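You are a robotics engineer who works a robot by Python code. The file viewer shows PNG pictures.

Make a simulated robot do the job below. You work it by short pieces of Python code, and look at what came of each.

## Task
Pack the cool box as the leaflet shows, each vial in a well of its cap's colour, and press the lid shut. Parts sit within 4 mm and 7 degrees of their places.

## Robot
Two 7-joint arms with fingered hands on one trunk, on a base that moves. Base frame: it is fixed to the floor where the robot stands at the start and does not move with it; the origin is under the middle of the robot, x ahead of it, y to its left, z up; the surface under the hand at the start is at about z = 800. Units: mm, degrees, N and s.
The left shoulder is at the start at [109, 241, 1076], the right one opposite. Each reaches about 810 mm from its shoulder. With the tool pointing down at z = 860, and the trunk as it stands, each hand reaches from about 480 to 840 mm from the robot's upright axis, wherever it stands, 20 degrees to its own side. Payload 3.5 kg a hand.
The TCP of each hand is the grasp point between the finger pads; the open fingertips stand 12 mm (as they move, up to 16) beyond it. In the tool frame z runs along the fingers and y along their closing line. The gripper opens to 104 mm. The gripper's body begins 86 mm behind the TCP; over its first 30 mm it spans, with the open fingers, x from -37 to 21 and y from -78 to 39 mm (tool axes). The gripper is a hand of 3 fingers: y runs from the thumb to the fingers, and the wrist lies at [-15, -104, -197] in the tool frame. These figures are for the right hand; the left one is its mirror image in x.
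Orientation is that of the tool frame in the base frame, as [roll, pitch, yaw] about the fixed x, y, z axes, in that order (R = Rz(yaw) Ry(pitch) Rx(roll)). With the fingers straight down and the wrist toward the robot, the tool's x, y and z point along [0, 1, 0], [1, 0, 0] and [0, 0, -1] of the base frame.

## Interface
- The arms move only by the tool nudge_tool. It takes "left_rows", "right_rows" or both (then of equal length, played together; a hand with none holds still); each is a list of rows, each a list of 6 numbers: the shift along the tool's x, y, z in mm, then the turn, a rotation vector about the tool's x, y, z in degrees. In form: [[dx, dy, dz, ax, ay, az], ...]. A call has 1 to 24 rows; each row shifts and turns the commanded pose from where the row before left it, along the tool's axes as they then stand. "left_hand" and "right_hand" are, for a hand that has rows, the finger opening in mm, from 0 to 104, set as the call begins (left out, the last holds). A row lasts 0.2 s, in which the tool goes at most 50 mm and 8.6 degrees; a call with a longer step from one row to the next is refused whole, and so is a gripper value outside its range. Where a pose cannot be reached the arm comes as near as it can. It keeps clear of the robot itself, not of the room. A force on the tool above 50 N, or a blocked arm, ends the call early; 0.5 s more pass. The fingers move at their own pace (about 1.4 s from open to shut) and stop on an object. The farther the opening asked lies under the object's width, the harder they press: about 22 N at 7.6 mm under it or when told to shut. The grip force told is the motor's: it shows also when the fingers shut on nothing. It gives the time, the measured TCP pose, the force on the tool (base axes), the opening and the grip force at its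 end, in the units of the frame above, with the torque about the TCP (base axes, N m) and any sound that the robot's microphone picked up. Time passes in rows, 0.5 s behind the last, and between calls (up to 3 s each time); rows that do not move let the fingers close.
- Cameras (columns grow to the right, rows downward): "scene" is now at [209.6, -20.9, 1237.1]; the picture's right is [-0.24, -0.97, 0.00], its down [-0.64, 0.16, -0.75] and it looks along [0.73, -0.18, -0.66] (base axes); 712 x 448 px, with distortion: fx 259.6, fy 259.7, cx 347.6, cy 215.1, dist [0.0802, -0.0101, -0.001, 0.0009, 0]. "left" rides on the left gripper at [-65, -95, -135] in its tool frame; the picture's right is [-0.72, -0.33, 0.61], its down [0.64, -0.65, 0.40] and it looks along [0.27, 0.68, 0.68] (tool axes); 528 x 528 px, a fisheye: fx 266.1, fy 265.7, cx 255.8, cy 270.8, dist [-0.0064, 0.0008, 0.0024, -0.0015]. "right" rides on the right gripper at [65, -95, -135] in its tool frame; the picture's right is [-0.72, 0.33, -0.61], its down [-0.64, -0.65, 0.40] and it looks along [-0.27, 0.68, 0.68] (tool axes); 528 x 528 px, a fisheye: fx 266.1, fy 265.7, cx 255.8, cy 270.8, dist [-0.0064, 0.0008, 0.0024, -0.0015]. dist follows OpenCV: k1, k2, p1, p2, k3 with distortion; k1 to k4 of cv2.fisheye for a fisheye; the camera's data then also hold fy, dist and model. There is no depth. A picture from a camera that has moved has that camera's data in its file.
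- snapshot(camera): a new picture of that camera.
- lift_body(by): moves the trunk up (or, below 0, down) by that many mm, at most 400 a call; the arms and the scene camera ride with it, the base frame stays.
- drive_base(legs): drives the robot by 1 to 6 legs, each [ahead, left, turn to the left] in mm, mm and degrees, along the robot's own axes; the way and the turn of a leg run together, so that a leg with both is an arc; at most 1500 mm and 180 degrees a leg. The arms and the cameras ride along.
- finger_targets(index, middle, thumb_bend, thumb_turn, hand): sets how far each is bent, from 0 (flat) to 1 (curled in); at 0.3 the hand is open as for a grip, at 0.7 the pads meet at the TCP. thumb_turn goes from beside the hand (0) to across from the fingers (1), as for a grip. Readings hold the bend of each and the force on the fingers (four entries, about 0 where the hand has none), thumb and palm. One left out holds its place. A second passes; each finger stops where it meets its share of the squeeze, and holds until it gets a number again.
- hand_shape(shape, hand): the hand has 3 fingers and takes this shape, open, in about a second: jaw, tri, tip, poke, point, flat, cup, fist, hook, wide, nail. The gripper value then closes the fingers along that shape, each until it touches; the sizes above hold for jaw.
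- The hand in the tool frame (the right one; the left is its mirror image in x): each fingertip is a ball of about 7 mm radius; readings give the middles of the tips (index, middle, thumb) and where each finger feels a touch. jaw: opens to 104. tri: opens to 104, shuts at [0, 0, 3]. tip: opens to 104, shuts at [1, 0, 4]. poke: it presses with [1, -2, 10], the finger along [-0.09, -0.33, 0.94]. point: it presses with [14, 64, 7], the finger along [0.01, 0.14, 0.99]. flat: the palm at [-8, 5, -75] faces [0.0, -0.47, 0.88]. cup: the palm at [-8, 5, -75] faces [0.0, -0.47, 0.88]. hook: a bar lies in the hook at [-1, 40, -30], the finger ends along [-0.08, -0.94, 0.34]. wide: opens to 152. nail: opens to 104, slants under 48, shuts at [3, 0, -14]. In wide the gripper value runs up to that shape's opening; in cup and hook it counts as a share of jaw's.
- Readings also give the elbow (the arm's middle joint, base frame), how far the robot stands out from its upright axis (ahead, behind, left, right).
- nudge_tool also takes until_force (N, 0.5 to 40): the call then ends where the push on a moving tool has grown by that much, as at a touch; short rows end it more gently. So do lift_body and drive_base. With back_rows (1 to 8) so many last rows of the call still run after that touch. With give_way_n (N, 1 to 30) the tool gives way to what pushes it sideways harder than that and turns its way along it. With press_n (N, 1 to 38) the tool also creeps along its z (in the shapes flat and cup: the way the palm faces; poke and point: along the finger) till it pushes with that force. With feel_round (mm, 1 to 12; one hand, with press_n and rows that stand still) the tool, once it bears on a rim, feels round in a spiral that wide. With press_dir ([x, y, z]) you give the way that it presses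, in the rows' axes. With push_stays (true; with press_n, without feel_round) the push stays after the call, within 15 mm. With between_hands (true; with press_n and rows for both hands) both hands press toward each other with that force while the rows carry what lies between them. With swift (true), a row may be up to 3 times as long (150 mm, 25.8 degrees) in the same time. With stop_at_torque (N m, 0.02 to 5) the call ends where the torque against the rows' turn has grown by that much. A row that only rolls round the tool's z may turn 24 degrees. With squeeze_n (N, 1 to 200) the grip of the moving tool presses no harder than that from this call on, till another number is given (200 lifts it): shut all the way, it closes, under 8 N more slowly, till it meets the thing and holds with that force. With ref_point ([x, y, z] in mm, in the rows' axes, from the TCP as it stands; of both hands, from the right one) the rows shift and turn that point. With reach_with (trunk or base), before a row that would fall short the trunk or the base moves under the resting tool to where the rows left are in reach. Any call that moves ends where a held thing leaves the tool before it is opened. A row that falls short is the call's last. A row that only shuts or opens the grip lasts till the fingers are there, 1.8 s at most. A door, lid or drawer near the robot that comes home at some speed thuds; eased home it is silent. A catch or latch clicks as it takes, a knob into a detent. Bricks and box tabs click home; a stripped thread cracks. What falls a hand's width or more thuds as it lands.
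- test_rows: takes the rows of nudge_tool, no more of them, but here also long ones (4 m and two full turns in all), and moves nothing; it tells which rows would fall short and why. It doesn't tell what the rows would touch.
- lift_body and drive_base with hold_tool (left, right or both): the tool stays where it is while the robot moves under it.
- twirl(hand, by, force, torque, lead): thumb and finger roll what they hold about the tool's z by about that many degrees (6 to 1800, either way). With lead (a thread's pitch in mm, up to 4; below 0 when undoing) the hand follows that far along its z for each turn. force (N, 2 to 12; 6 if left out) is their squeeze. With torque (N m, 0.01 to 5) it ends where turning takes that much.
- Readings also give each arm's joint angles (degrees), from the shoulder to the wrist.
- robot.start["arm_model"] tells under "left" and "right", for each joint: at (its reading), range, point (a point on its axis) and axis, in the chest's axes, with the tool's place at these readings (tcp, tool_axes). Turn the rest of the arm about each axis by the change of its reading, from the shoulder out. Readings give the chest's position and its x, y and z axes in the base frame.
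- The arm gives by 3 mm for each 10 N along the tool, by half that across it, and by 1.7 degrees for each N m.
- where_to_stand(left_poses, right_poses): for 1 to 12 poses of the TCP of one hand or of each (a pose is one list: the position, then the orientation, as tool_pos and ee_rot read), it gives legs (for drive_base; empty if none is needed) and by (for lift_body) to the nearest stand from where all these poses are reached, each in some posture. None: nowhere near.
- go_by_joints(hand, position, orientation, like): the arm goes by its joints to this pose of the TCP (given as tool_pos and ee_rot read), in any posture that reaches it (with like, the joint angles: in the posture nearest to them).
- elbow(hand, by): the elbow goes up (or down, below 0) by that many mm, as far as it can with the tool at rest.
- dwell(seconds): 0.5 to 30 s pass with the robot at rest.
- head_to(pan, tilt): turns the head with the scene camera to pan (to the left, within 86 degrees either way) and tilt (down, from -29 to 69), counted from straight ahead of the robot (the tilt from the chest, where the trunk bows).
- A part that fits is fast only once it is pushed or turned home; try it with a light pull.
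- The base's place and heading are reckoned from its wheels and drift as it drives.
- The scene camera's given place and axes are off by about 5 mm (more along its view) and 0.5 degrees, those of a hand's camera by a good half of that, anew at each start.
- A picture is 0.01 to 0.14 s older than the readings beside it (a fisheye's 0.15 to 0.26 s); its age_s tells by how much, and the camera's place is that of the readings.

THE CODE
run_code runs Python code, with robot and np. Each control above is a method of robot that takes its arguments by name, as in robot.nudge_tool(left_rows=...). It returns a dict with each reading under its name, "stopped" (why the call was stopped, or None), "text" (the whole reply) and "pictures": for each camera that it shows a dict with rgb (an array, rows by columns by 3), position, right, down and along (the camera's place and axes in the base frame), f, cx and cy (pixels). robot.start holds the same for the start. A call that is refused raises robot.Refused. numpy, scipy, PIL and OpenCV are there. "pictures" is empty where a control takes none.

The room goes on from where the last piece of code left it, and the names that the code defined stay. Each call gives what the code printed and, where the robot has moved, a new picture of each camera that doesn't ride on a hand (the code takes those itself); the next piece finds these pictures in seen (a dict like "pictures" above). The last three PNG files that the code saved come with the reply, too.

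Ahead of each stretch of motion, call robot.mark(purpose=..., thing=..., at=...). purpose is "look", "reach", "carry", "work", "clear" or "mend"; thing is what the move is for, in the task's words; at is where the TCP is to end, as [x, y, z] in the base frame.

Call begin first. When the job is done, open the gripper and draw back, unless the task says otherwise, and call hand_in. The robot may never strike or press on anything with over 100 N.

Request:
begin()

```text
The code runs in /workdir/runs/start0.
clock: 0.0
left_tool_pos: [546.0, 46.1, 1234.7]
left_ee_rot: [-180.0, 0.0, 90.0]
left_wrist_force: [-0.1, -0.1, -0.1]
left_ft_torque: [0.0, 0.0, -0.01]
left_grip_width: 103.4
left_finger_force: 0.0
left_shape: jaw
left_bend: [0.3, 0.3, 0.3, 0.97]
left_finger forces: [0.1, 0.1, 0.0, 0.1, 0.1, 0.0]
left_fingertips: [[-5.2, 58.1, 2.4], [10.9, 58.9, 4.9], [-0.1, -59.2, 3.1]]
left_joint angles: [133.8, 5.9, -57.0, 65.3, 67.8, -115.2, 52.2]
left_elbow: [364.9, 247.7, 1237.4]
right_tool_pos: [420.3, -389.7, 1081.2]
right_ee_rot: [-179.9, 0.0, 90.0]
right_wrist_force: [0.2, 0.7, 0.2]
right_ft_torque: [-0.02, -0.01, 0.01]
right_grip_width: 103.5
right_finger_force: 0.0
right_shape: jaw
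right_bend: [0.3, 0.3, 0.3, 0.97]
right_finger forces: [0.0, 0.0, 0.0, 0.0, 0.1, 0.0]
right_fingertips: [[5.9, 57.8, 2.7], [-10.8, 58.9, 3.5], [-0.5, -59.8, 1.6]]
right_joint angles: [37.2, 99.1, 16.3, 121.8, 98.5, -87.0, 34.0]
right_elbow: [114.4, -535.6, 1139.7]
trunk travel left (down, up): [-175.0, 579.0]
robot x, y, heading: [0.7, -0.6, -0.2]
stands out: [623.0, 240.0, 324.0, 607.0]
chest position: [89.3, -0.4, 1080.0]
chest axes: [[0.9685, 0.0, -0.2489], [0.0, 1.0, 0.0], [0.2489, 0.0, 0.9685]]
head pan, tilt: [-13.9, 41.4]
at 0 s; pictures: scene
```

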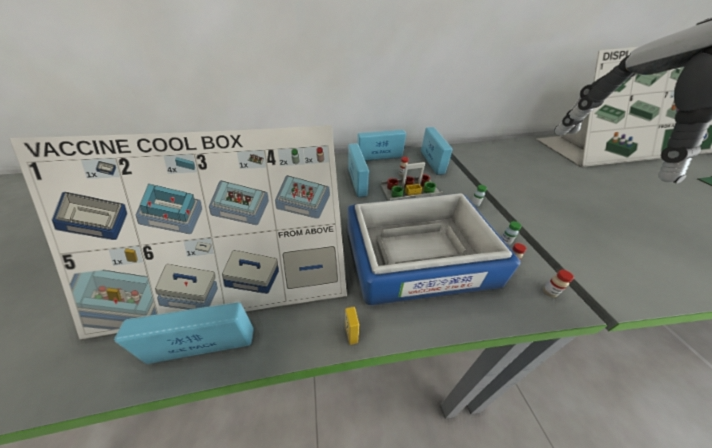

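```python
import cv2, os, json
from PIL import Image
print(os.getcwd())
print(robot.start.keys())
print({k:v for k,v in robot.start['pictures']['scene'].items() if k!='rgb'})
print(robot.start['arm_model'])
S0=robot.start['pictures']['scene']
def save(name,img,box=None,z=1):
    if box is not None:
        x0,y0,x1,y1=box; img=img[y0:y1,x0:x1]
    if z!=1: img=cv2.resize(img,None,fx=z,fy=z,interpolation=cv2.INTER_CUBIC)
    Image.fromarray(img).save(name)
save('a.png',S0['rgb'],(0,120,360,350),4)
L0=robot.snapshot(camera='left'); R0=robot.snapshot(camera='right')
print(L0.keys())
L0=L0['pictures']['left']; R0=R0['pictures']['right']
save('b.png',L0['rgb'],None,2); save('c.png',R0['rgb'],None,2)
```

```text
/workdir/runs/start0
dict_keys(['stopped', 'text', 'clock', 'left_tool_pos', 'left_ee_rot', 'left_wrist_force', 'left_ft_torque', 'left_grip_width', 'left_finger_force', 'left_shape', 'left_bend', 'left_finger forces', 'left_fingertips', 'left_joint angles', 'left_elbow', 'right_tool_pos', 'right_ee_rot', 'right_wrist_force', 'right_ft_torque', 'right_grip_width', 'right_finger_force', 'right_shape', 'right_bend', 'right_finger forces', 'right_fingertips', 'right_joint angles', 'right_elbow', 'trunk travel left (down, up)', 'robot x, y, heading', 'stands out', 'chest position', 'chest axes', 'head pan, tilt', 'pictures', 'arm_model'])
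{'position': array([ 209.6,  -20.9, 1237.1]), 'right': array([-0.2409, -0.9705,  0.    ]), 'down': array([-0.6423,  0.1594, -0.7497]), 'along': array([ 0.7276, -0.1806, -0.6618]), 'f': 259.6, 'cx': 347.6, 'cy': 215.1, 'fy': 259.7, 'dist': array([ 0.0802, -0.0101, -0.001 ,  0.0009,  0.    ]), 'model': 'radial', 'age_s': 0.089}
{'left': {'at': [133.77, 5.88, -57.0, 65.31, 67.84, -115.17, 52.19], 'range': [[-66.0, 170.0], [-23.0, 147.0], [-147.0, 147.0], [2.0, 144.0], [-164.0, 164.0], [-115.0, 115.0], [-172.0, 172.0]], 'point': [[20.0, 173.5, 0.0], [20.0, 240.5, 0.0], [85.0, 249.8, 62.3], [227.6, 247.5, 220.6], [251.4, 196.4, 295.3], [254.0, 61.0, 427.6], [297.0, 61.1, 393.3]], 'axis': [[0.0, -1.0, 0.0], [-0.6918, 0.0, 0.7221], [-0.7183, -0.1025, -0.6881], [0.6205, -0.5418, -0.567], [-0.014, 0.7152, -0.6988], [-0.4921, -0.6133, -0.6178], [-0.7818, -0.0008, 0.6235]], 'slides': [False, False, False, False, False, False, False], 'tcp': [404.3, 46.1, 262.6], 'tool_axes': [[-0.0008, 1.0, 0.0002], [0.9685, 0.0007, 0.2492], [0.2492, 0.0004, -0.9685]]}, 'right': {'at': [37.23, 99.1, 16.29, 121.84, 98.5, -87.0, 33.96], 'range': [[-66.0, 170.0], [-23.0, 147.0], [-147.0, 147.0], [2.0, 144.0], [-164.0, 164.0], [-115.0, 115.0], [-172.0, 172.0]], 'point': [[20.0, -173.5, 0.0], [20.0, -240.5, 0.0], [11.3, -329.9, 11.4], [8.3, -537.1, 61.0], [64.7, -510.7, 130.9], [170.2, -405.0, 247.2], [213.2, -405.0, 212.9]], 'axis': [[0.0, -1.0, 0.0], [-0.7962, 0.0, -0.605], [-0.0957, -0.9874, 0.1259], [-0.7967, 0.1518, 0.585], [0.5574, 0.5586, 0.6142], [0.3488, -0.8289, 0.4373], [0.7816, -0.0003, -0.6238]], 'slides': [False, False, False, False, False, False, False], 'tcp': [320.4, -390.0, 82.1], 'tool_axes': [[-0.0004, 1.0, -0.001], [0.9686, 0.0006, 0.2488], [0.2488, -0.0008, -0.9686]]}}
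dict_keys(['stopped', 'text', 'taken', 'pictures'])
at 0 s; pictures: a.png, b.png, c.png
```

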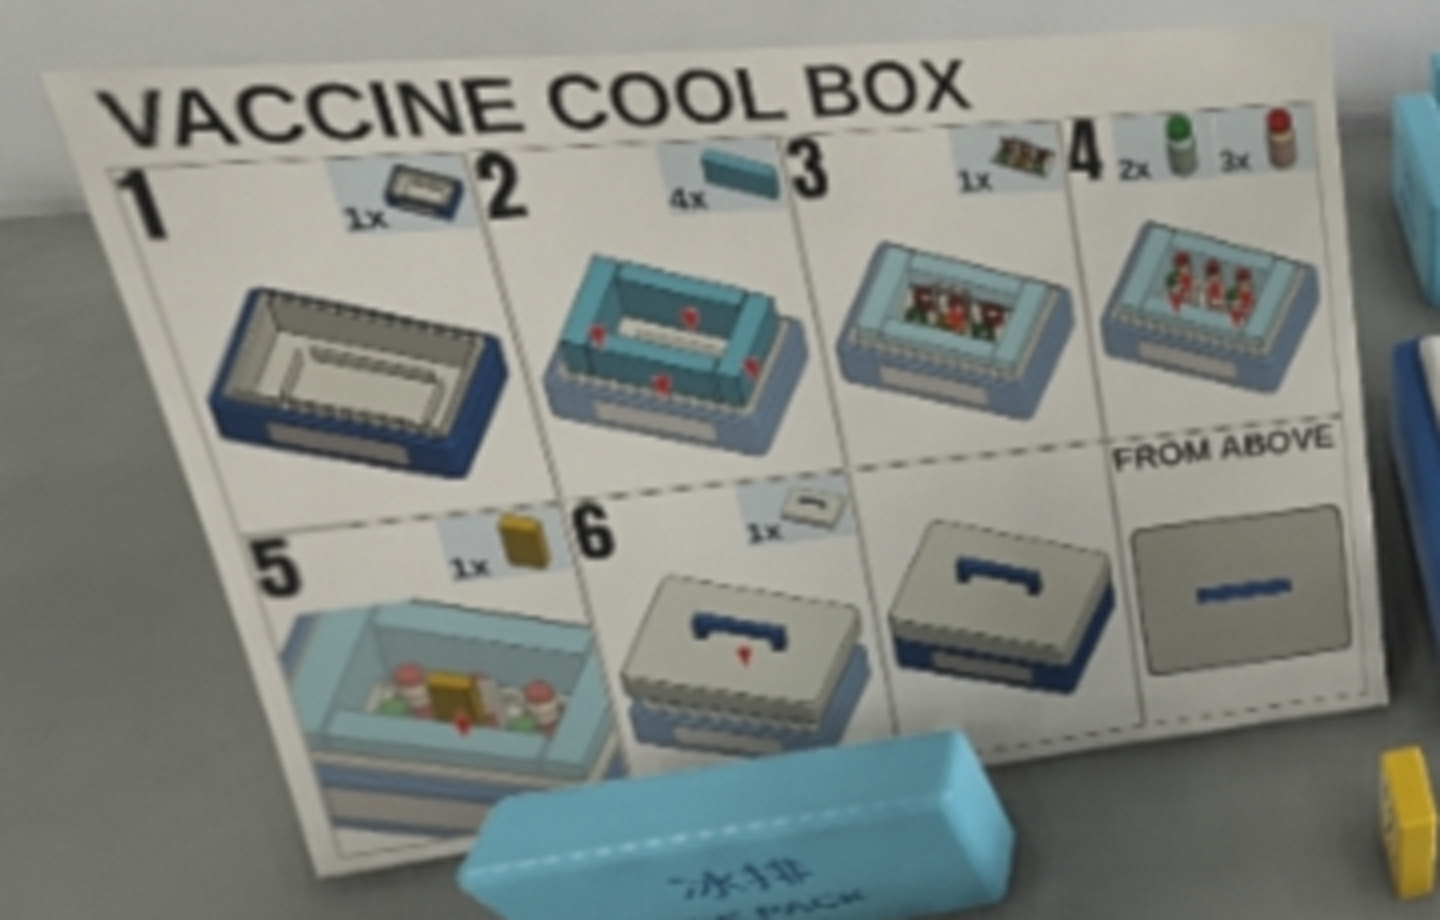

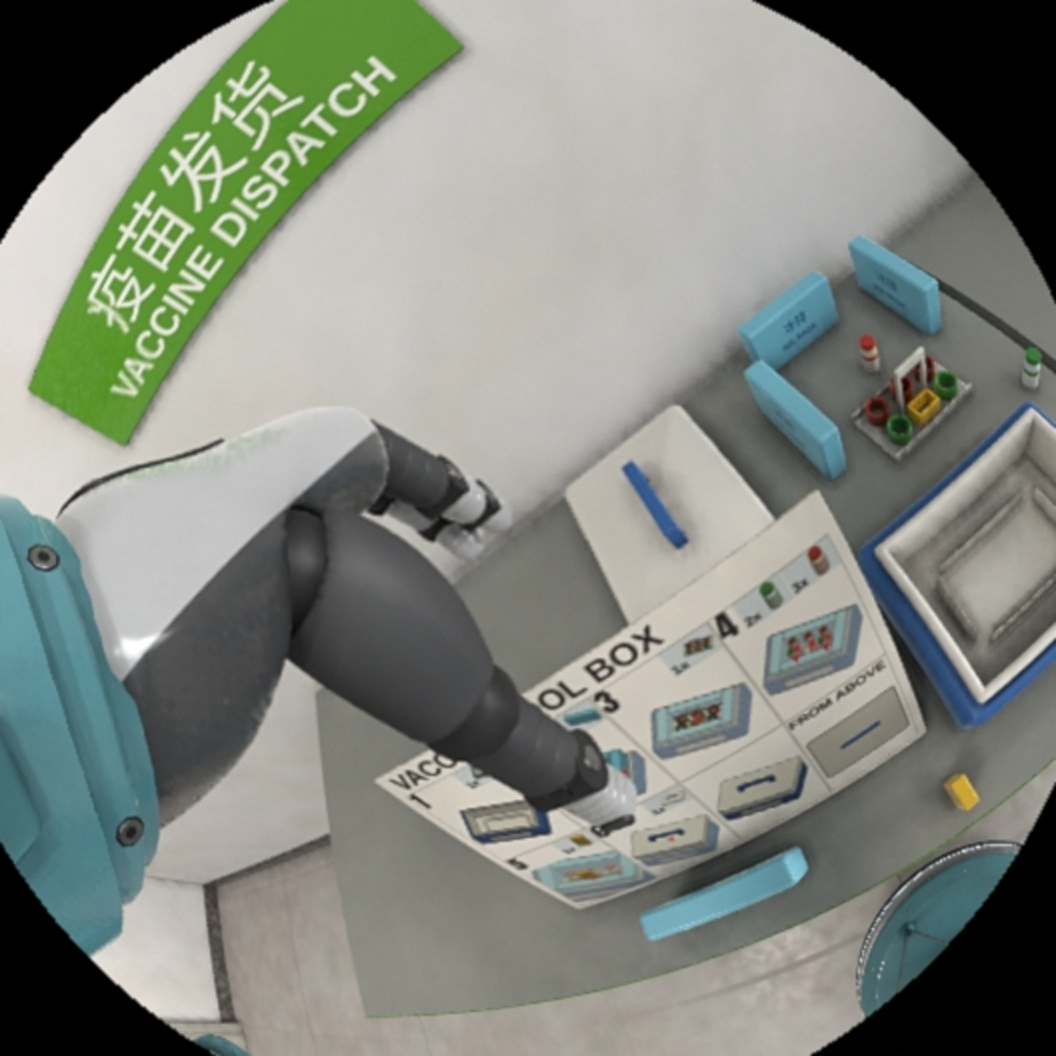

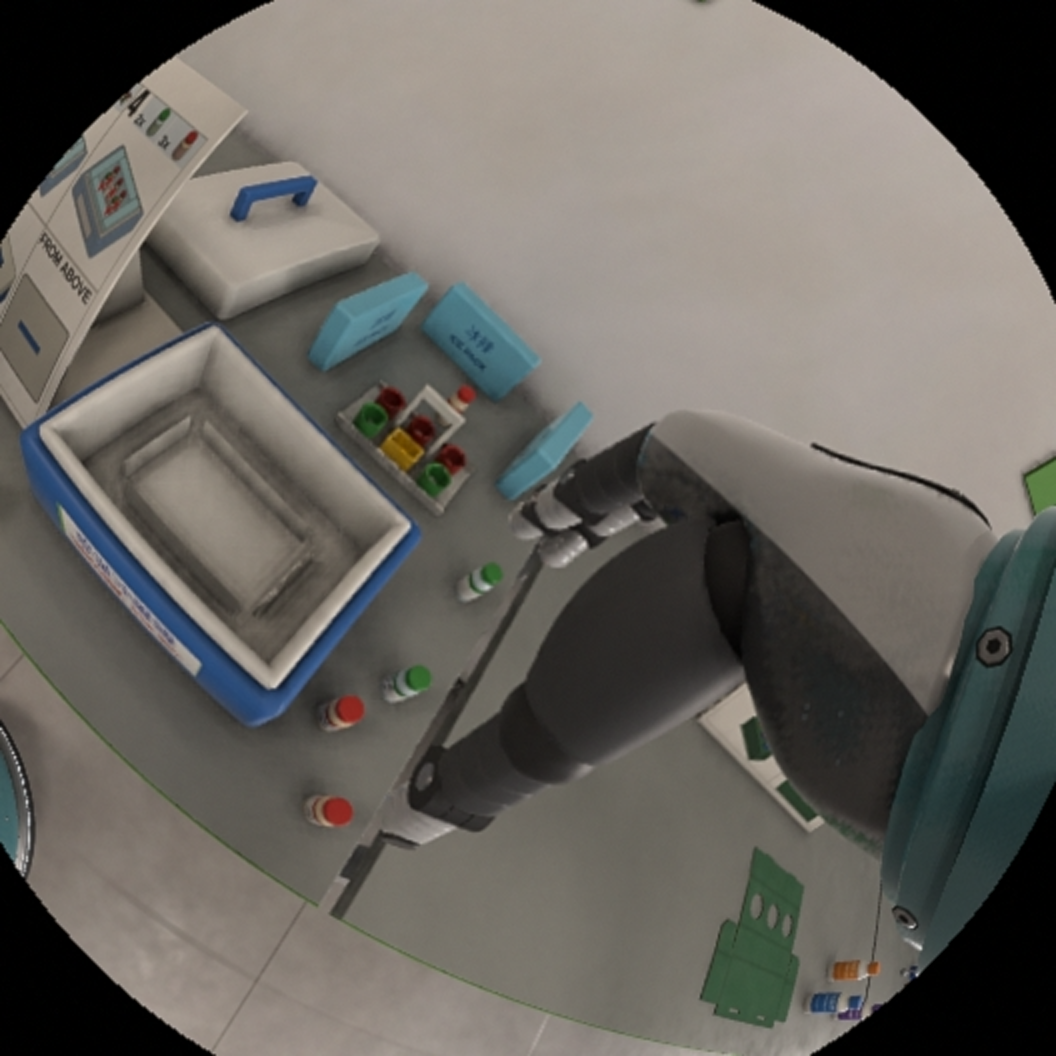

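```python
from scipy.spatial.transform import Rotation as Rot
from scipy.optimize import least_squares
np.set_printoptions(precision=1,suppress=True,linewidth=150)
for c in (L0,R0): print({k:(np.round(v,4).tolist() if isinstance(v,np.ndarray) else v) for k,v in c.items() if k!='rgb'})
def camR(c): return np.array([c['right'],c['down'],c['along']],float)
def proj(c,P):
    P=np.asarray(P,float); sh=P.shape[:-1]; P=P.reshape(-1,3)
    q=(P-np.array(c['position']))@camR(c).T
    d=np.array(c['dist'],float)
    if c['model']=='radial':
        z=np.where(q[:,2]>1e-3,q[:,2],1e-3)
        x=q[:,0]/z; y=q[:,1]/z; r2=x*x+y*y
        k=1+d[0]*r2+d[1]*r2**2+d[4]*r2**3
        xd=x*k+2*d[2]*x*y+d[3]*(r2+2*x*x); yd=y*k+d[2]*(r2+2*y*y)+2*d[3]*x*y
        bad=r2>4.5; xd[bad]=1e3
    else:
        r=np.hypot(q[:,0],q[:,1])+1e-12; th=np.arctan2(r,q[:,2])
        td=th*(1+d[0]*th**2+d[1]*th**4+d[2]*th**6+d[3]*th**8)
        xd=td*q[:,0]/r; yd=td*q[:,1]/r
        xd[th>1.5]=1e3
    return np.stack([c['f']*xd+c['cx'],c['fy']*yd+c['cy']],-1).reshape(sh+(2,))
def ray(c,uv):
    K=np.array([[c['f'],0,c['cx']],[0,c['fy'],c['cy']],[0,0,1.]])
    d=np.array(c['dist'],float)
    if c['model']=='radial':
        p=cv2.undistortPointsIter(np.array([[uv]],float),K,d,None,None,(3,100,1e-10))[0,0]
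        v=np.array([p[0],p[1],1.])
    else:
        x=(uv[0]-c['cx'])/c['f']; y=(uv[1]-c['cy'])/c['fy']; td=np.hypot(x,y)+1e-12; th=td
        for i in range(30): th=td/(1+d[0]*th**2+d[1]*th**4+d[2]*th**6+d[3]*th**8)
        v=np.array([np.sin(th)*x/td,np.sin(th)*y/td,np.cos(th)])
    v=camR(c).T@v; return v/np.linalg.norm(v)
def onz(c,uv,z):
    v=ray(c,uv); p=np.array(c['position'],float); return p+v*(z-p[2])/v[2]
def tri(*obs):
    A=np.zeros((3,3)); b=np.zeros(3)
    for c,uv in obs:
        v=ray(c,uv); M=np.eye(3)-np.outer(v,v); A+=M; b+=M@np.array(c['position'])
    P=np.linalg.solve(A,b)
    return P,np.array([np.linalg.norm(proj(c,P)-uv) for c,uv in obs])
def ortho(c,z,x0,x1,y0,y1,s=2,grid=50):
    # up = +x, left = +y
    xs=x1-(np.arange(int((x1-x0)*s))+.5)/s; ys=y1-(np.arange(int((y1-y0)*s))+.5)/s
    X,Y=np.meshgrid(xs,ys,indexing='ij'); uv=proj(c,np.stack([X,Y,np.full_like(X,z)],-1)).astype(np.float32)
    im=cv2.remap(c['rgb'],uv[...,0],uv[...,1],cv2.INTER_CUBIC)
    if grid:
        ov=im.copy()
        for x in np.arange(np.ceil(x0/grid)*grid,x1,grid):
            r=int((x1-x)*s); cv2.line(ov,(0,r),(im.shape[1],r),(255,255,0),1); cv2.putText(im,str(int(x)),(2,r-2),0,.45,(255,255,0),1);cv2.putText(ov,str(int(x)),(2,r-2),0,.45,(255,255,0),1)
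        for y in np.arange(np.ceil(y0/grid)*grid,y1,grid):
            r=int((y1-y)*s); cv2.line(ov,(r,0),(r,im.shape[0]),(255,255,0),1); cv2.putText(im,str(int(y)),(r+2,12),0,.45,(255,255,0),1); cv2.putText(ov,str(int(y)),(r+2,12),0,.45,(255,255,0),1)
        im=cv2.addWeighted(im,.7,ov,.3,0)
    return im
def zoom(c,box,z,step=10):
    x0,y0,x1,y1=box; im=cv2.resize(c['rgb'][y0:y1,x0:x1],None,fx=z,fy=z,interpolation=cv2.INTER_CUBIC)
    for x in range(int(np.ceil(x0/step)*step),x1,step):
        u=int((x-x0+.5)*z); cv2.line(im,(u,0),(u,8),(255,255,0),1)
        if x%(2*step)==0: cv2.putText(im,str(x),(u-12,22),0,.45,(255,255,0),1)
    for y in range(int(np.ceil(y0/step)*step),y1,step):
        u=int((y-y0+.5)*z); cv2.line(im,(0,u),(8,u),(255,255,0),1)
        if y%(2*step)==0: cv2.putText(im,str(y),(10,u+4),0,.45,(255,255,0),1)
    return im
def sv(n,im): Image.fromarray(im).save(n)
def avg(cam,n=8):
    ps=[robot.snapshot(camera=cam)['pictures'][cam] for i in range(n)]
    c=dict(ps[-1]); c['rgb']=np.clip(np.mean([p['rgb'].astype(float) for p in ps],0)+.5,0,255).astype(np.uint8); return c
S0=avg('scene');L0=avg('left');R0=avg('right')
sv('a.png',zoom(S0,(330,110,590,360),5))
sv('b.png',ortho(S0,800,330,950,-480,380,1.6))
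sv('c.png',ortho(R0,800,330,950,-480,380,1.6))
```

```text
{'position': [450.9, -19.6, 1369.5], 'right': [-0.3241, -0.7197, -0.614], 'down': [-0.653, 0.6398, -0.4052], 'along': [0.6845, 0.2696, -0.6773], 'f': 266.1, 'cx': 255.8, 'cy': 270.8, 'fy': 265.7, 'dist': [-0.0064, 0.0008, 0.0024, -0.0015], 'model': 'fisheye', 'age_s': 0.194}
{'position': [326.6, -327.0, 1215.0], 'right': [0.326, -0.7186, 0.6142], 'down': [-0.6534, -0.6408, -0.403], 'along': [0.6832, -0.2699, -0.6785], 'f': 266.1, 'cx': 255.8, 'cy': 270.8, 'fy': 265.7, 'dist': [-0.0064, 0.0008, 0.0024, -0.0015], 'model': 'fisheye', 'age_s': 0.175}
at 0 s; pictures: a.png, b.png, c.png
```

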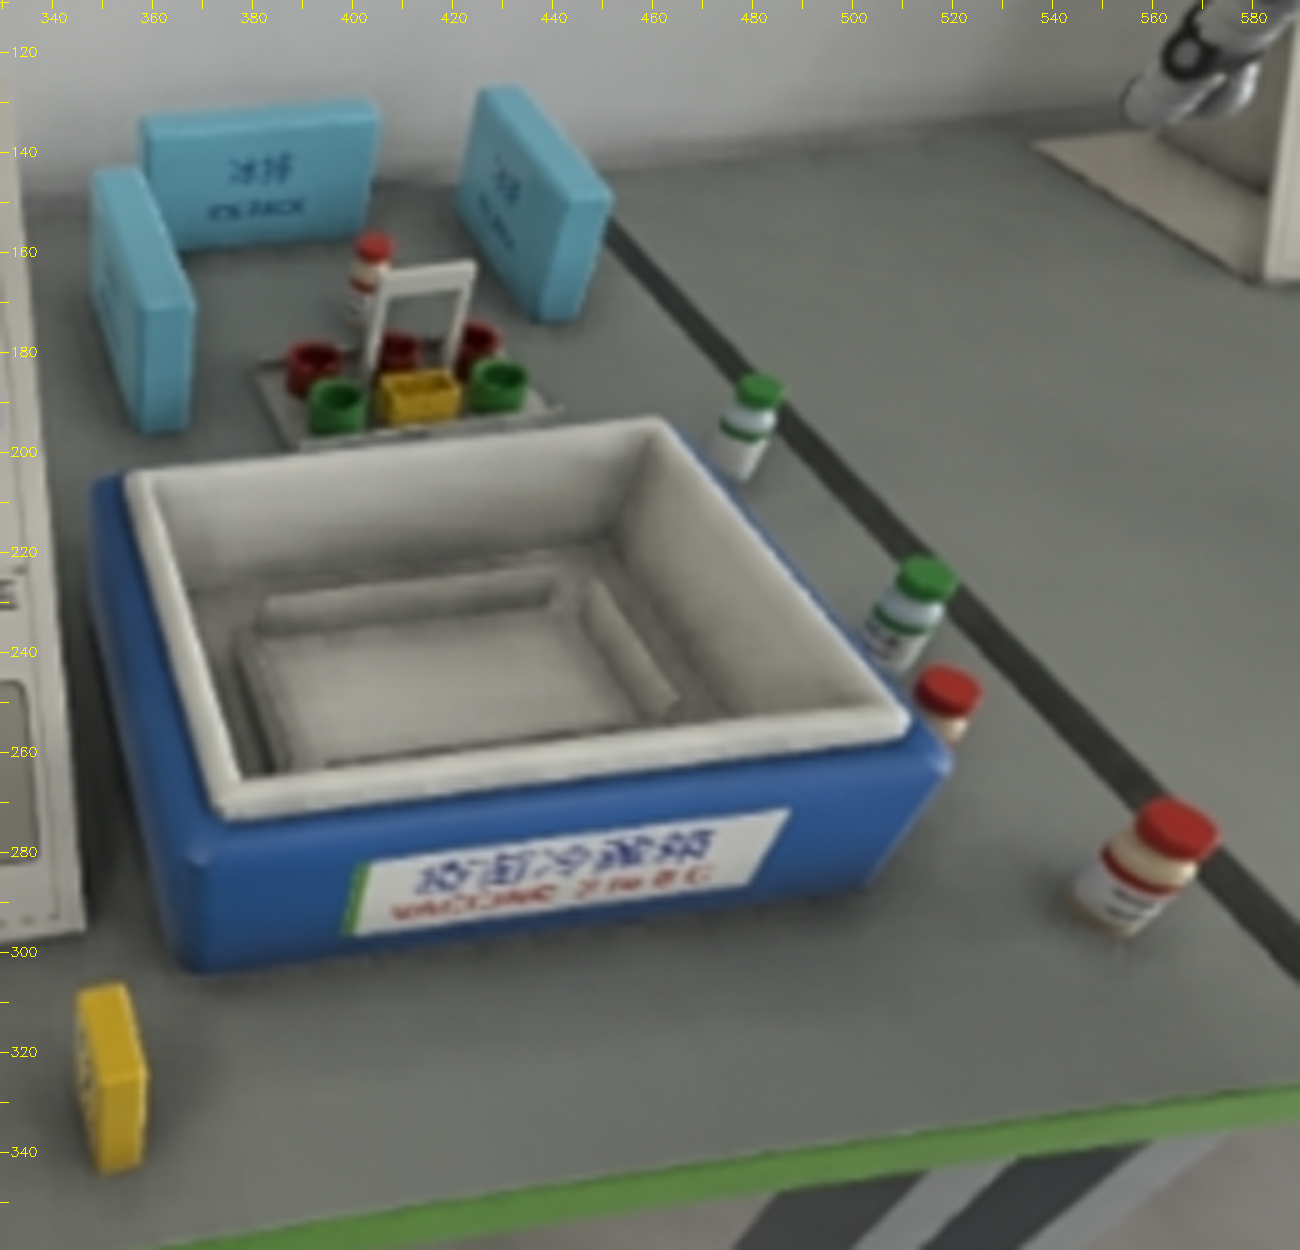

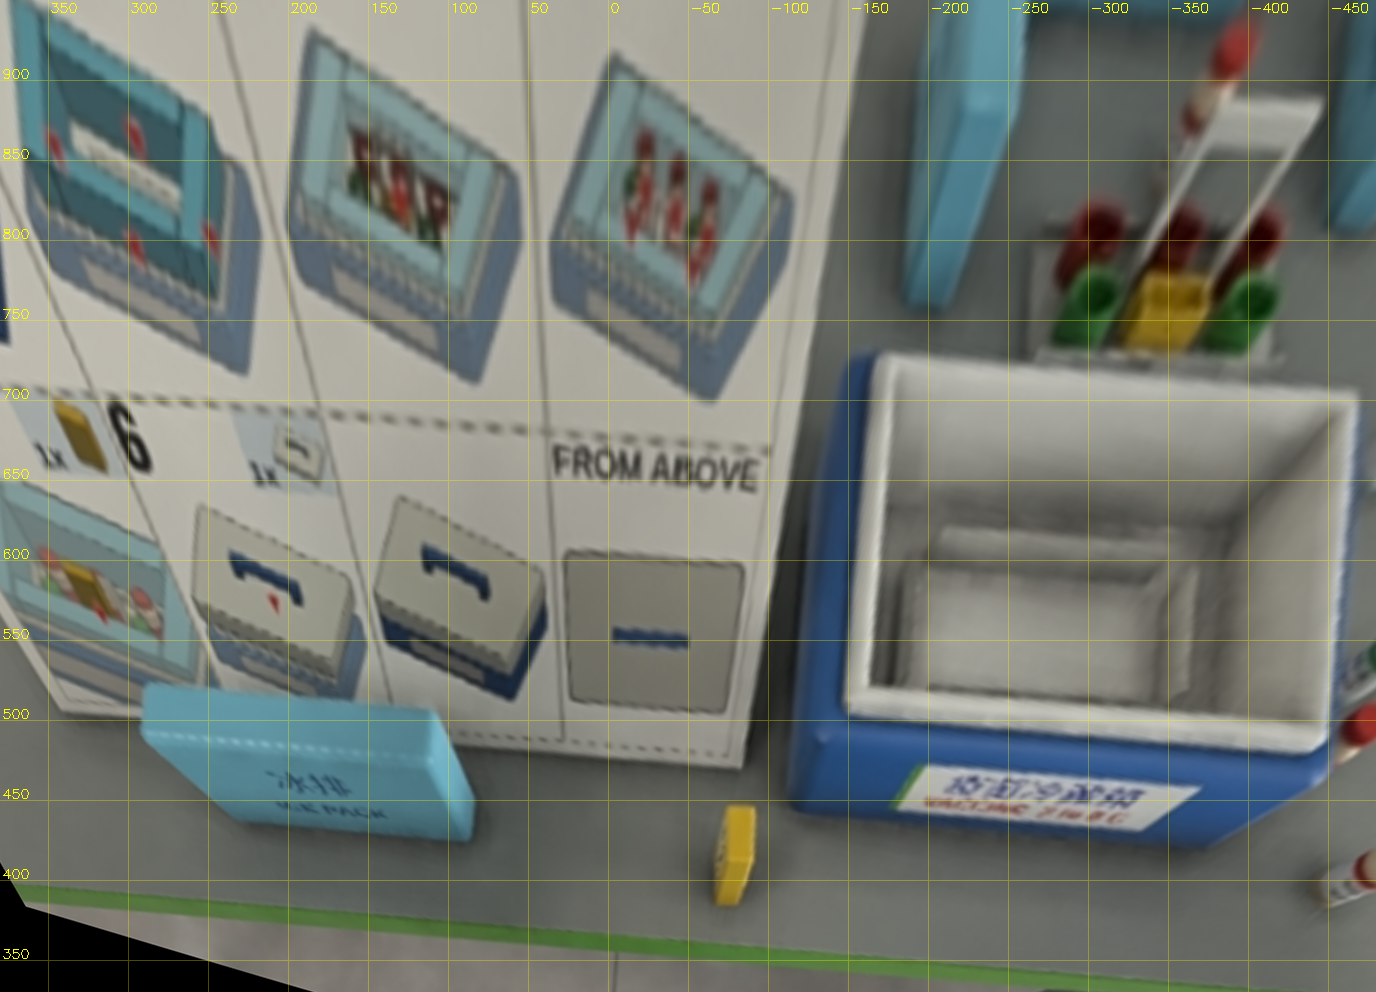

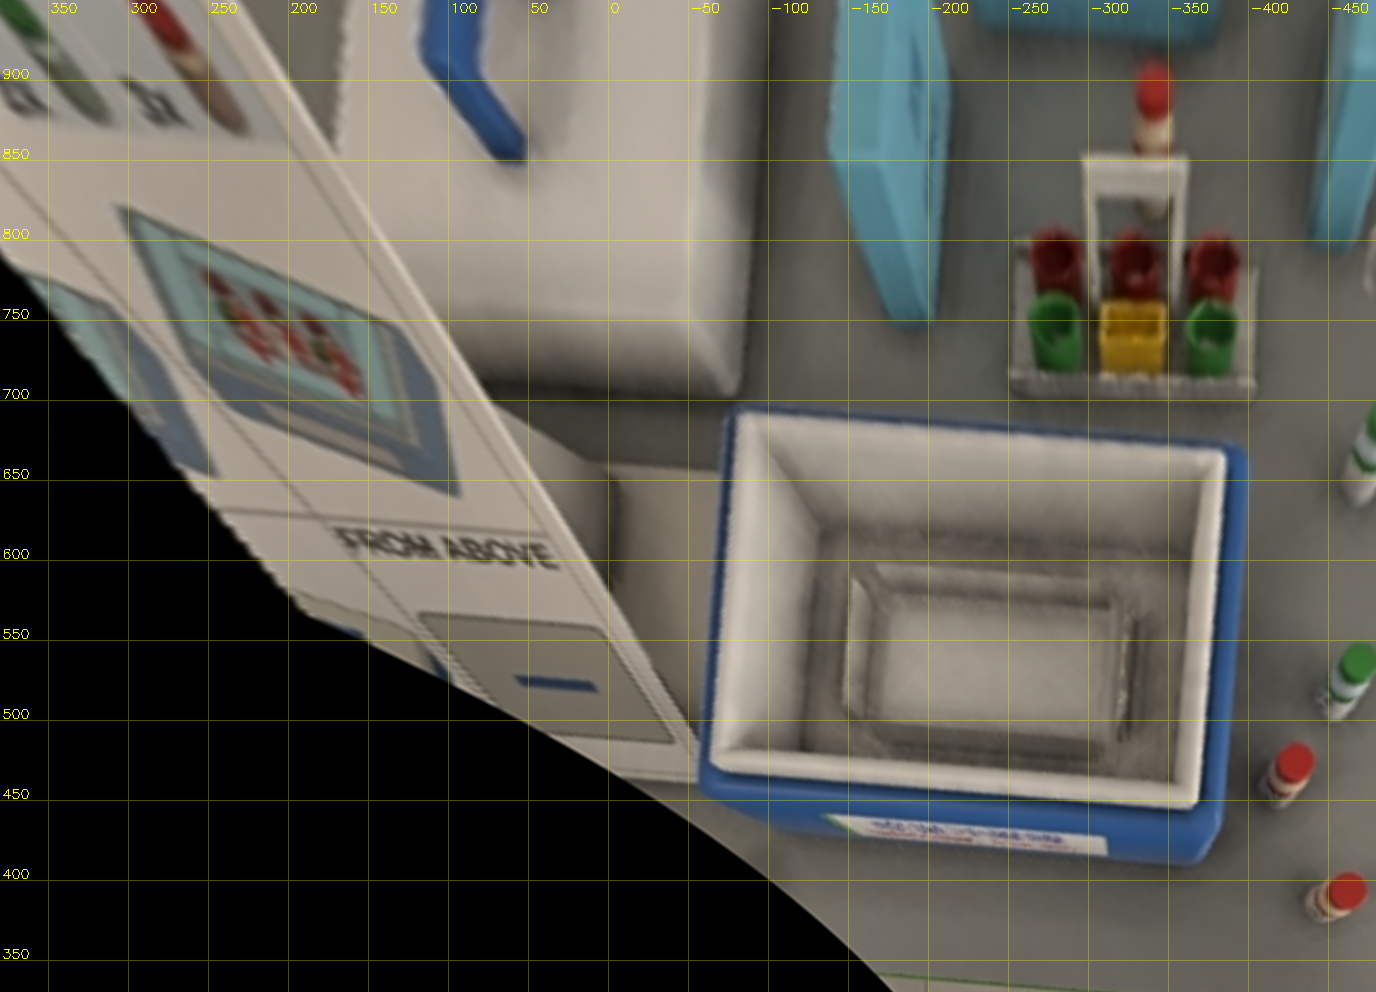

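```python
sv('a.png',zoom(R0,(0,140,230,380),6))
sv('b.png',zoom(R0,(140,120,320,320),7))
sv('c.png',zoom(L0,(350,105,528,420),5))
```

```text
at 0 s; pictures: a.png, b.png, c.png
```

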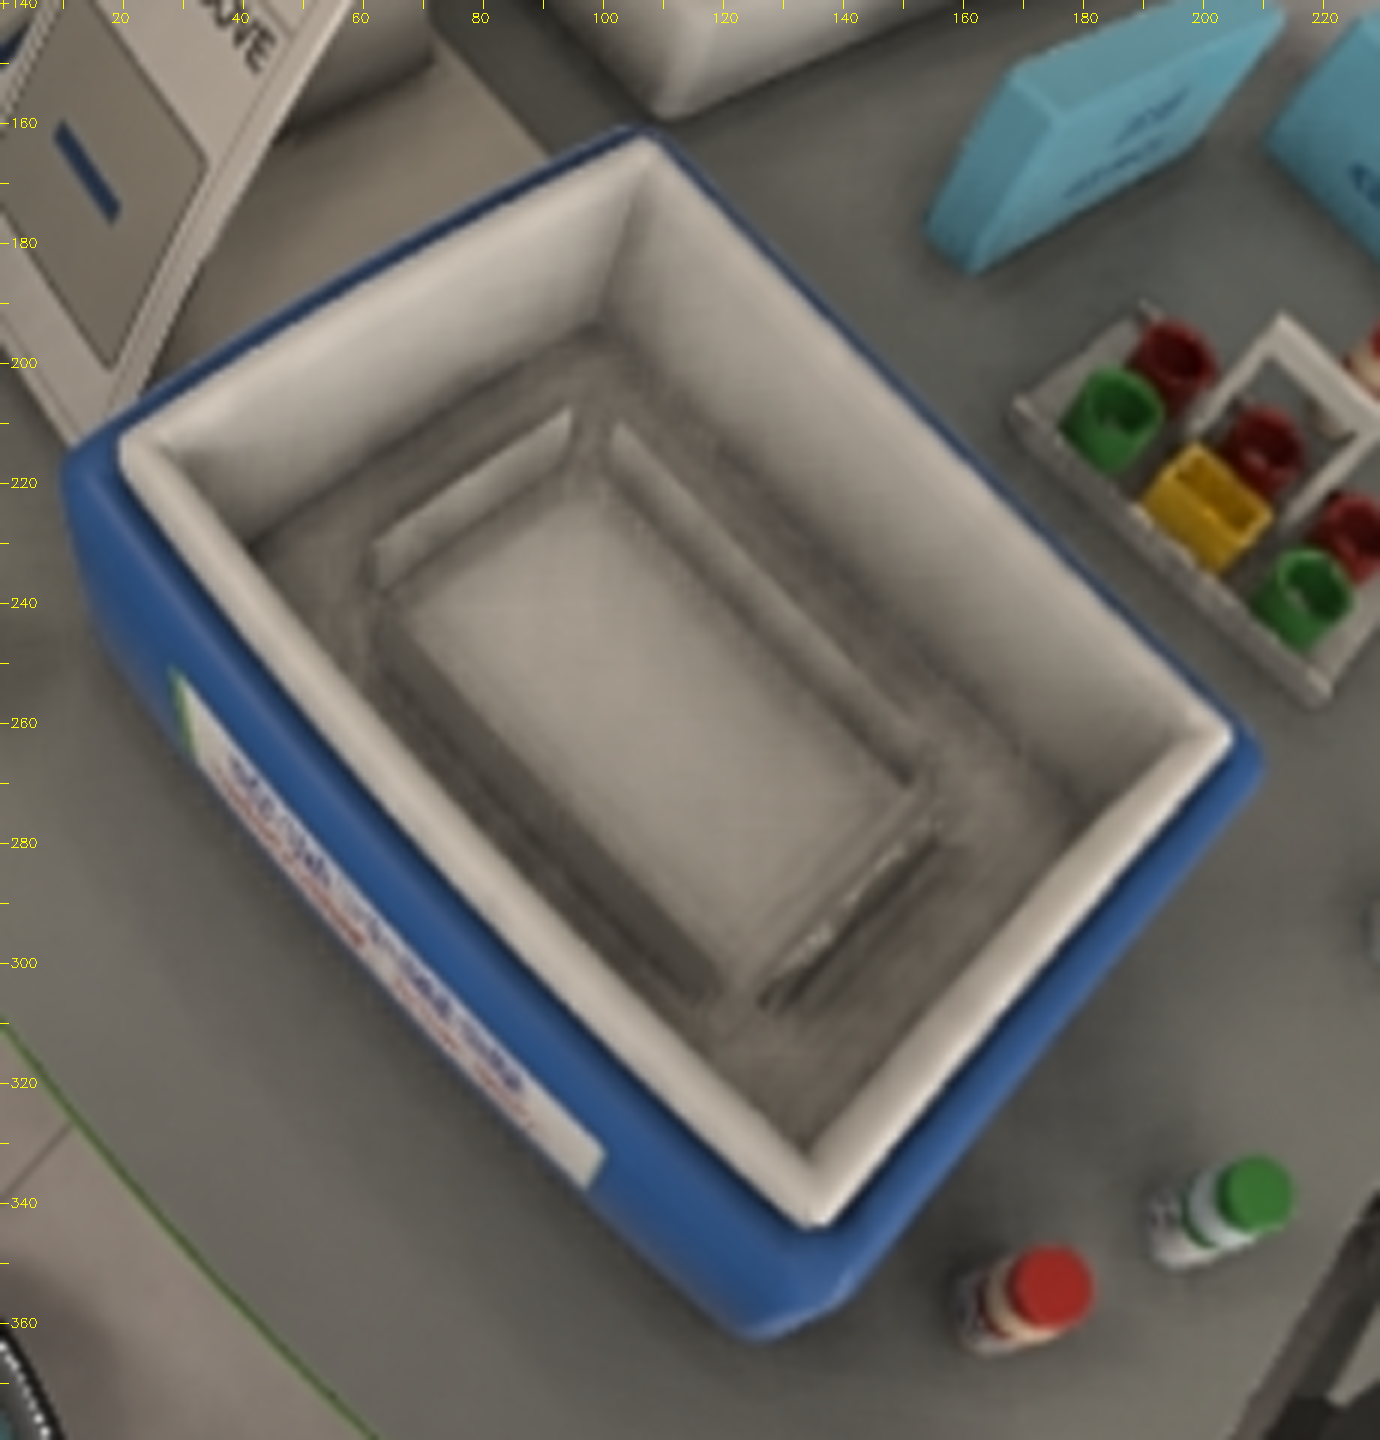

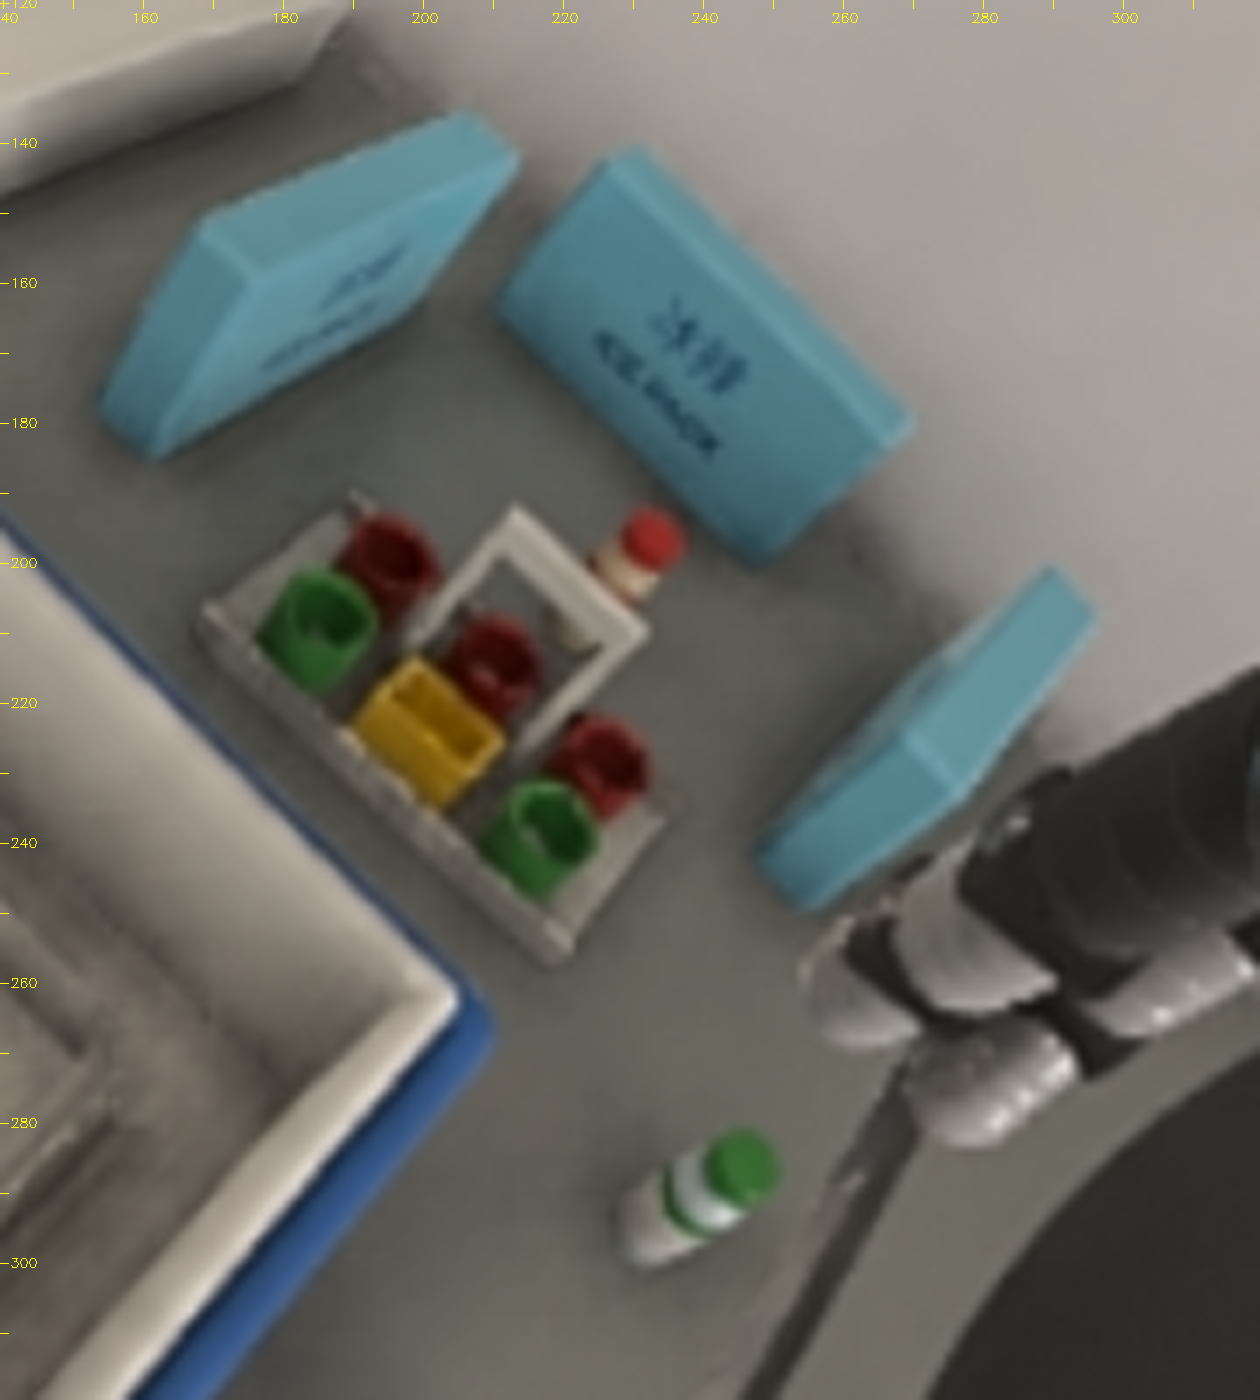

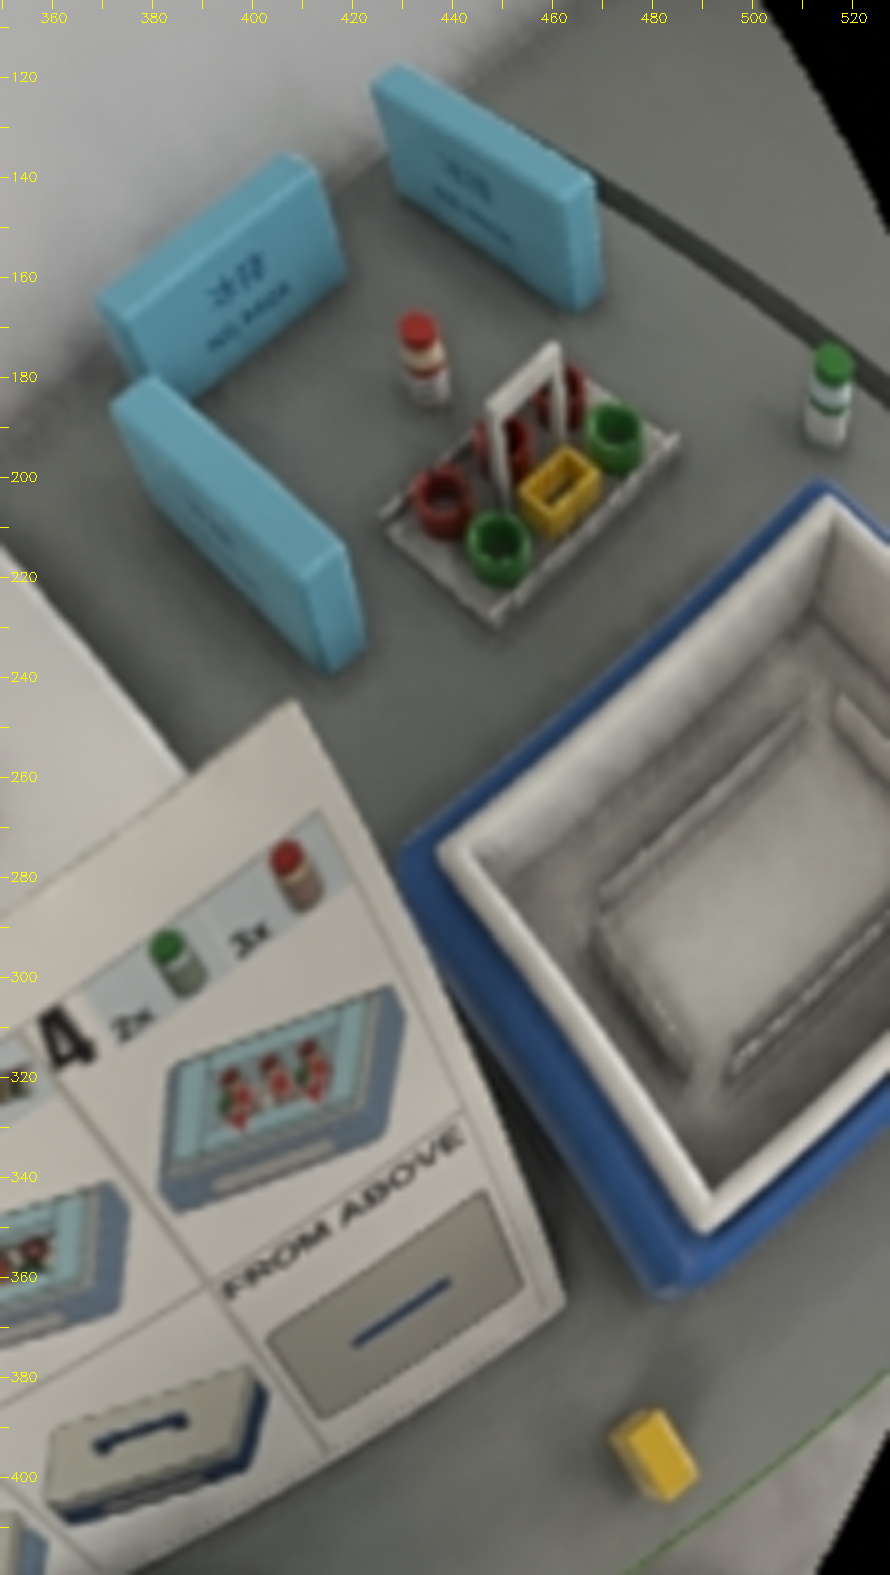

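```python
def zz(o,z): return lambda U,V:(o[0]+U/z-.5,o[1]+V/z-.5)
s=zz((330,110),5); ra=zz((0,140),6); rb=zz((140,120),7); l=zz((350,105),5); r2=zz((0,0),2); l2=r2; s1=zz((0,0),1); s4=zz((0,120),4)
OB={
'boxFL':dict(S=s(127,474),R=ra(648,137),L=l(438,851)),
'boxFR':dict(S=s(660,416),R=ra(1232,737),L=l(832,495)),
'boxNL':dict(S=s(220,805),R=ra(118,440),L=l(705,1230)),
'boxNR':dict(S=s(908,714),R=ra(818,1222)),
'redfar':dict(S=s(374,243),R=rb(653,540),L=l(418,327)),
'greenfar':dict(S=s(760,386),R=rb(744,1165),L=l(832,360)),
'greennear':dict(S=s(927,574),R=ra(1256,1193)),
'redmid':dict(S=s(948,686),R=ra(1053,1286)),
'rednear':dict(S=s(1177,823),R=r2(338,811)),
'wellGL':dict(S=s(337,394),R=rb(333,612),L=l(498,537)),
'wellGR':dict(S=s(500,375),R=rb(555,822),L=l(615,427)),
'wellRL':dict(S=s(314,355),R=rb(395,553),L=l(441,490)),
'wellRR':dict(R=rb(608,758),S=s(474,334)),
'wellY':dict(S=s(419,383),R=rb(446,712),L=l(559,479)),
'hL':dict(S=s(384,270),R=rb(514,510),L=l(490,403)),
'hR':dict(S=s(473,262),R=rb(645,630),L=l(556,345)),
'pA_nl':dict(S=s(142,302),R=rb(200,228),L=l(316,567)),
'pA_nr':dict(S=s(192,298),R=rb(250,277),L=l(346,541)),
'pA_fl':dict(S=s(92,172),R=rb(468,112),L=l(112,403)),
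'pA_fr':dict(S=s(140,169),R=rb(520,157),L=l(152,376)),
'pB_nl':dict(S=s(143,130),R=rb(610,162),L=l(122,322)),
'pB_nr':dict(S=s(378,111),R=rb(889,445),L=l(316,171)),
'pC_nl':dict(S=s(570,203),R=rb(912,737),L=l(570,199)),
'pC_nr':dict(S=s(612,197),R=rb(960,795),L=l(596,177)),
'pC_fl':dict(S=s(481,91),R=rb(1052,567),L=l(372,87)),
'pC_fr':dict(S=s(516,86),R=rb(1098,614),L=l(401,65)),
'pA_bot':dict(S=s(187,429),R=rb(156,460),L=l(364,646)),
'pC_bot':dict(S=s(538,319),R=rb(755,858),L=l(577,311)),
'leafTR':dict(S=s4(1333,27),R=r2(246,112),L=l(296,699)),
'leafBR':dict(S=s(85,932),L=l(565,1301)),
'leafTL':dict(S=s4(42,75),L=l2(376,776)),
'leafBL':dict(S=s4(318,877),L=l2(581,908)),
'logtop':dict(S=s(113,1030),L=l(667,1455)),
'lidNR':dict(R=r2(229,287)),
}
OB.pop('lidNR')
C0=dict(S=S0,R=R0,L=L0)
for k,o in OB.items():
    P,e=tri(*[(C0[c],uv) for c,uv in o.items()]); print(k,P,e)
def adj(c,p):
    d=dict(c); R=camR(c); dR=Rot.from_rotvec(np.radians(p[3:6])).as_matrix()
    Rn=dR@R; d['right'],d['down'],d['along']=Rn; d['position']=np.array(c['position'])+R.T@p[:3]; return d
names=list(OB)
X0=np.array([tri(*[(C0[c],uv) for c,uv in OB[k].items()])[0] for k in names])
sig=dict(S=[3,3,5,.35,.35,.35],R=[1.7,1.7,3,.2,.2,.2],L=[1.7,1.7,3,.2,.2,.2])
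def res(x):
    cs={c:adj(C0[c],x[6*i:6*i+6]) for i,c in enumerate('SRL')}
    X=x[18:].reshape(-1,3); r=[]
    for k,P in zip(names,X):
        for c,uv in OB[k].items(): r+=list((proj(cs[c],P)-uv)/.4)
    for i,c in enumerate('SRL'): r+=list(x[6*i:6*i+6]/np.array(sig[c]))
    return np.array(r)
sol=least_squares(res,np.r_[np.zeros(18),X0.ravel()],loss='soft_l1')
print(np.round(sol.x[:18].reshape(3,6),2).tolist())
CA={c:adj(C0[c],sol.x[6*i:6*i+6]) for i,c in enumerate('SRL')}
for k,P in zip(names,sol.x[18:].reshape(-1,3)): print(k,P,[round(float(np.linalg.norm(proj(CA[c],P)-uv)),1) for c,uv in OB[k].items()])
```

```text
boxFL [ 612.4 -138.6  895.6] [1.1 2.2 1.9]
boxFR [ 592.4 -372.1  896.4] [1.9 2.7 1.8]
boxNL [ 443.7 -124.5  895.6] [2.  2.9 2.5]
boxNR [ 423.9 -355.8  895.9] [2.9 3.3]
redfar [ 815.  -340.2  863.6] [1.3 2.4 1.6]
greenfar [ 641.2 -464.9  862.4] [1.4 2.5 1.7]
greennear [ 508.4 -447.3  861.7] [1.9 2.2]
redmid [ 455.6 -413.7  860.6] [2.2 2.4]
rednear [ 386.6 -440.2  861.9] [3.  2.6]
wellGL [ 719.8 -283.9  835.8] [1.3 2.  1.6]
wellGR [ 715.3 -373.6  835.9] [1.1 1.7 1.4]
wellRL [ 757.  -284.6  836.3] [0.9 2.2 1.9]
wellRR [ 748.7 -373.1  838. ] [1.6 1.3]
wellY [ 717.2 -328.4  837.6] [1.2 1.7 1.6]
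hL [ 734.9 -305.1  897.4] [0.9 2.6 1.8]
hR [ 734.  -353.7  895.8] [1.  1.7 1.3]
pA_nl [ 735.8 -184.1  898.2] [2.7 2.8 3.9]
pA_nr [ 735.  -205.6  897.3] [1.2 2.9 2.8]
pA_fl [ 883.6 -192.1  893.9] [1.1 1.8 2. ]
pA_fr [ 878.3 -217.5  895.7] [0.5 1.4 1.4]
pB_nl [ 922.4 -234.2  894.6] [1.7 1.7 1.2]
pB_nr [ 908.8 -377.2  895.5] [1.5 2.  1. ]
pC_nl [ 784.9 -437.6  893.8] [1.5 0.9 1.9]
pC_nr [ 782.9 -460.7  893.6] [1.2 1.5 1.7]
pC_fl [ 929.1 -453.8  893.3] [0.6 1.1 0.9]
pC_fr [ 925.9 -477.2  894.9] [1.1 1.1 1.1]
pA_bot [ 740.5 -207.4  812.2] [0.6 1.4 0.9]
pC_bot [ 785.3 -436.7  817.2] [0.8 1.9 1.4]
leafTR [ 605.7  -95.3 1069.8] [0.8 2.8 3.7]
leafBR [462.9 -83.9 810.3] [1.2 1.2]
leafTL [ 651.8  323.6 1064.6] [2.8 1.1]
leafBL [496.5 327.8 813.9] [2.  0.8]
logtop [393.4 -75.9 872.3] [1.8 1.6]
[[0.63, -0.22, -2.3, 0.33, -0.21, 0.04], [1.72, -0.65, 3.71, 0.03, -0.07, -0.08], [0.19, 3.86, -0.23, 0.02, 0.09, -0.06]]
boxFL [ 613.5 -139.5  892.2] [0.1, 0.3, 0.5]
boxFR [ 591.8 -373.7  894.2] [0.6, 0.2, 0.3]
boxNL [ 444.2 -124.8  892. ] [0.2, 0.3, 0.4]
boxNR [ 424.4 -359.1  894. ] [0.5, 0.4]
redfar [ 816.3 -342.6  859.6] [0.5, 0.6, 0.2]
greenfar [ 639.8 -466.   860.8] [0.2, 0.4, 0.3]
greennear [ 508.1 -450.1  861.1] [0.0, 0.0]
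redmid [ 455.8 -416.9  859.3] [0.1, 0.1]
rednear [ 386.8 -443.8  859.9] [0.1, 0.1]
wellGL [ 720.6 -285.7  832.3] [0.1, 0.1, 0.2]
wellGR [ 715.2 -375.3  833.2] [0.2, 0.2, 0.2]
wellRL [ 758.  -286.4  832.6] [0.2, 0.3, 0.3]
wellRR [ 748.1 -376.2  837.1] [0.1, 0.2]
wellY [ 717.5 -330.1  834.7] [0.2, 0.3, 0.2]
hL [ 735.6 -307.1  894.2] [0.5, 0.6, 0.3]
hR [ 733.9 -355.5  893.4] [0.1, 0.2, 0.4]
pA_nl [ 734.8 -186.3  895.3] [2.3, 0.3, 1.9]
pA_nr [ 736.3 -207.   893.3] [0.2, 0.7, 1.0]
pA_fl [ 886.4 -193.7  889.5] [0.2, 0.2, 0.5]
pA_fr [ 881.  -219.1  891.6] [0.5, 0.3, 0.2]
pB_nl [ 925.5 -236.6  889.6] [1.0, 0.3, 0.5]
pB_nr [ 910.8 -380.1  890.8] [1.0, 0.3, 0.1]
pC_nl [ 784.1 -438.7  892.8] [1.2, 0.4, 0.5]
pC_nr [ 782.2 -462.2  891.6] [0.4, 0.1, 0.3]
pC_fl [ 929.7 -456.   890.3] [0.5, 0.2, 0.2]
pC_fr [ 926.3 -479.5  892. ] [0.2, 0.2, 0.1]
pA_bot [ 742.7 -208.7  807.8] [0.7, 0.5, 0.9]
pC_bot [ 785.2 -438.5  814.4] [0.4, 0.2, 0.3]
leafTR [ 607.2  -96.  1067.3] [1.2, 0.5, 0.4]
leafBR [460.4 -83.4 806.9] [0.1, 0.2]
leafTL [ 648.8  323.4 1064.3] [0.0, 0.1]
leafBL [494.6 330.6 810.8] [0.1, 0.1]
logtop [390.7 -75.1 869.8] [0.1, 0.2]
at 0 s; pictures: none, as the robot has not moved
```

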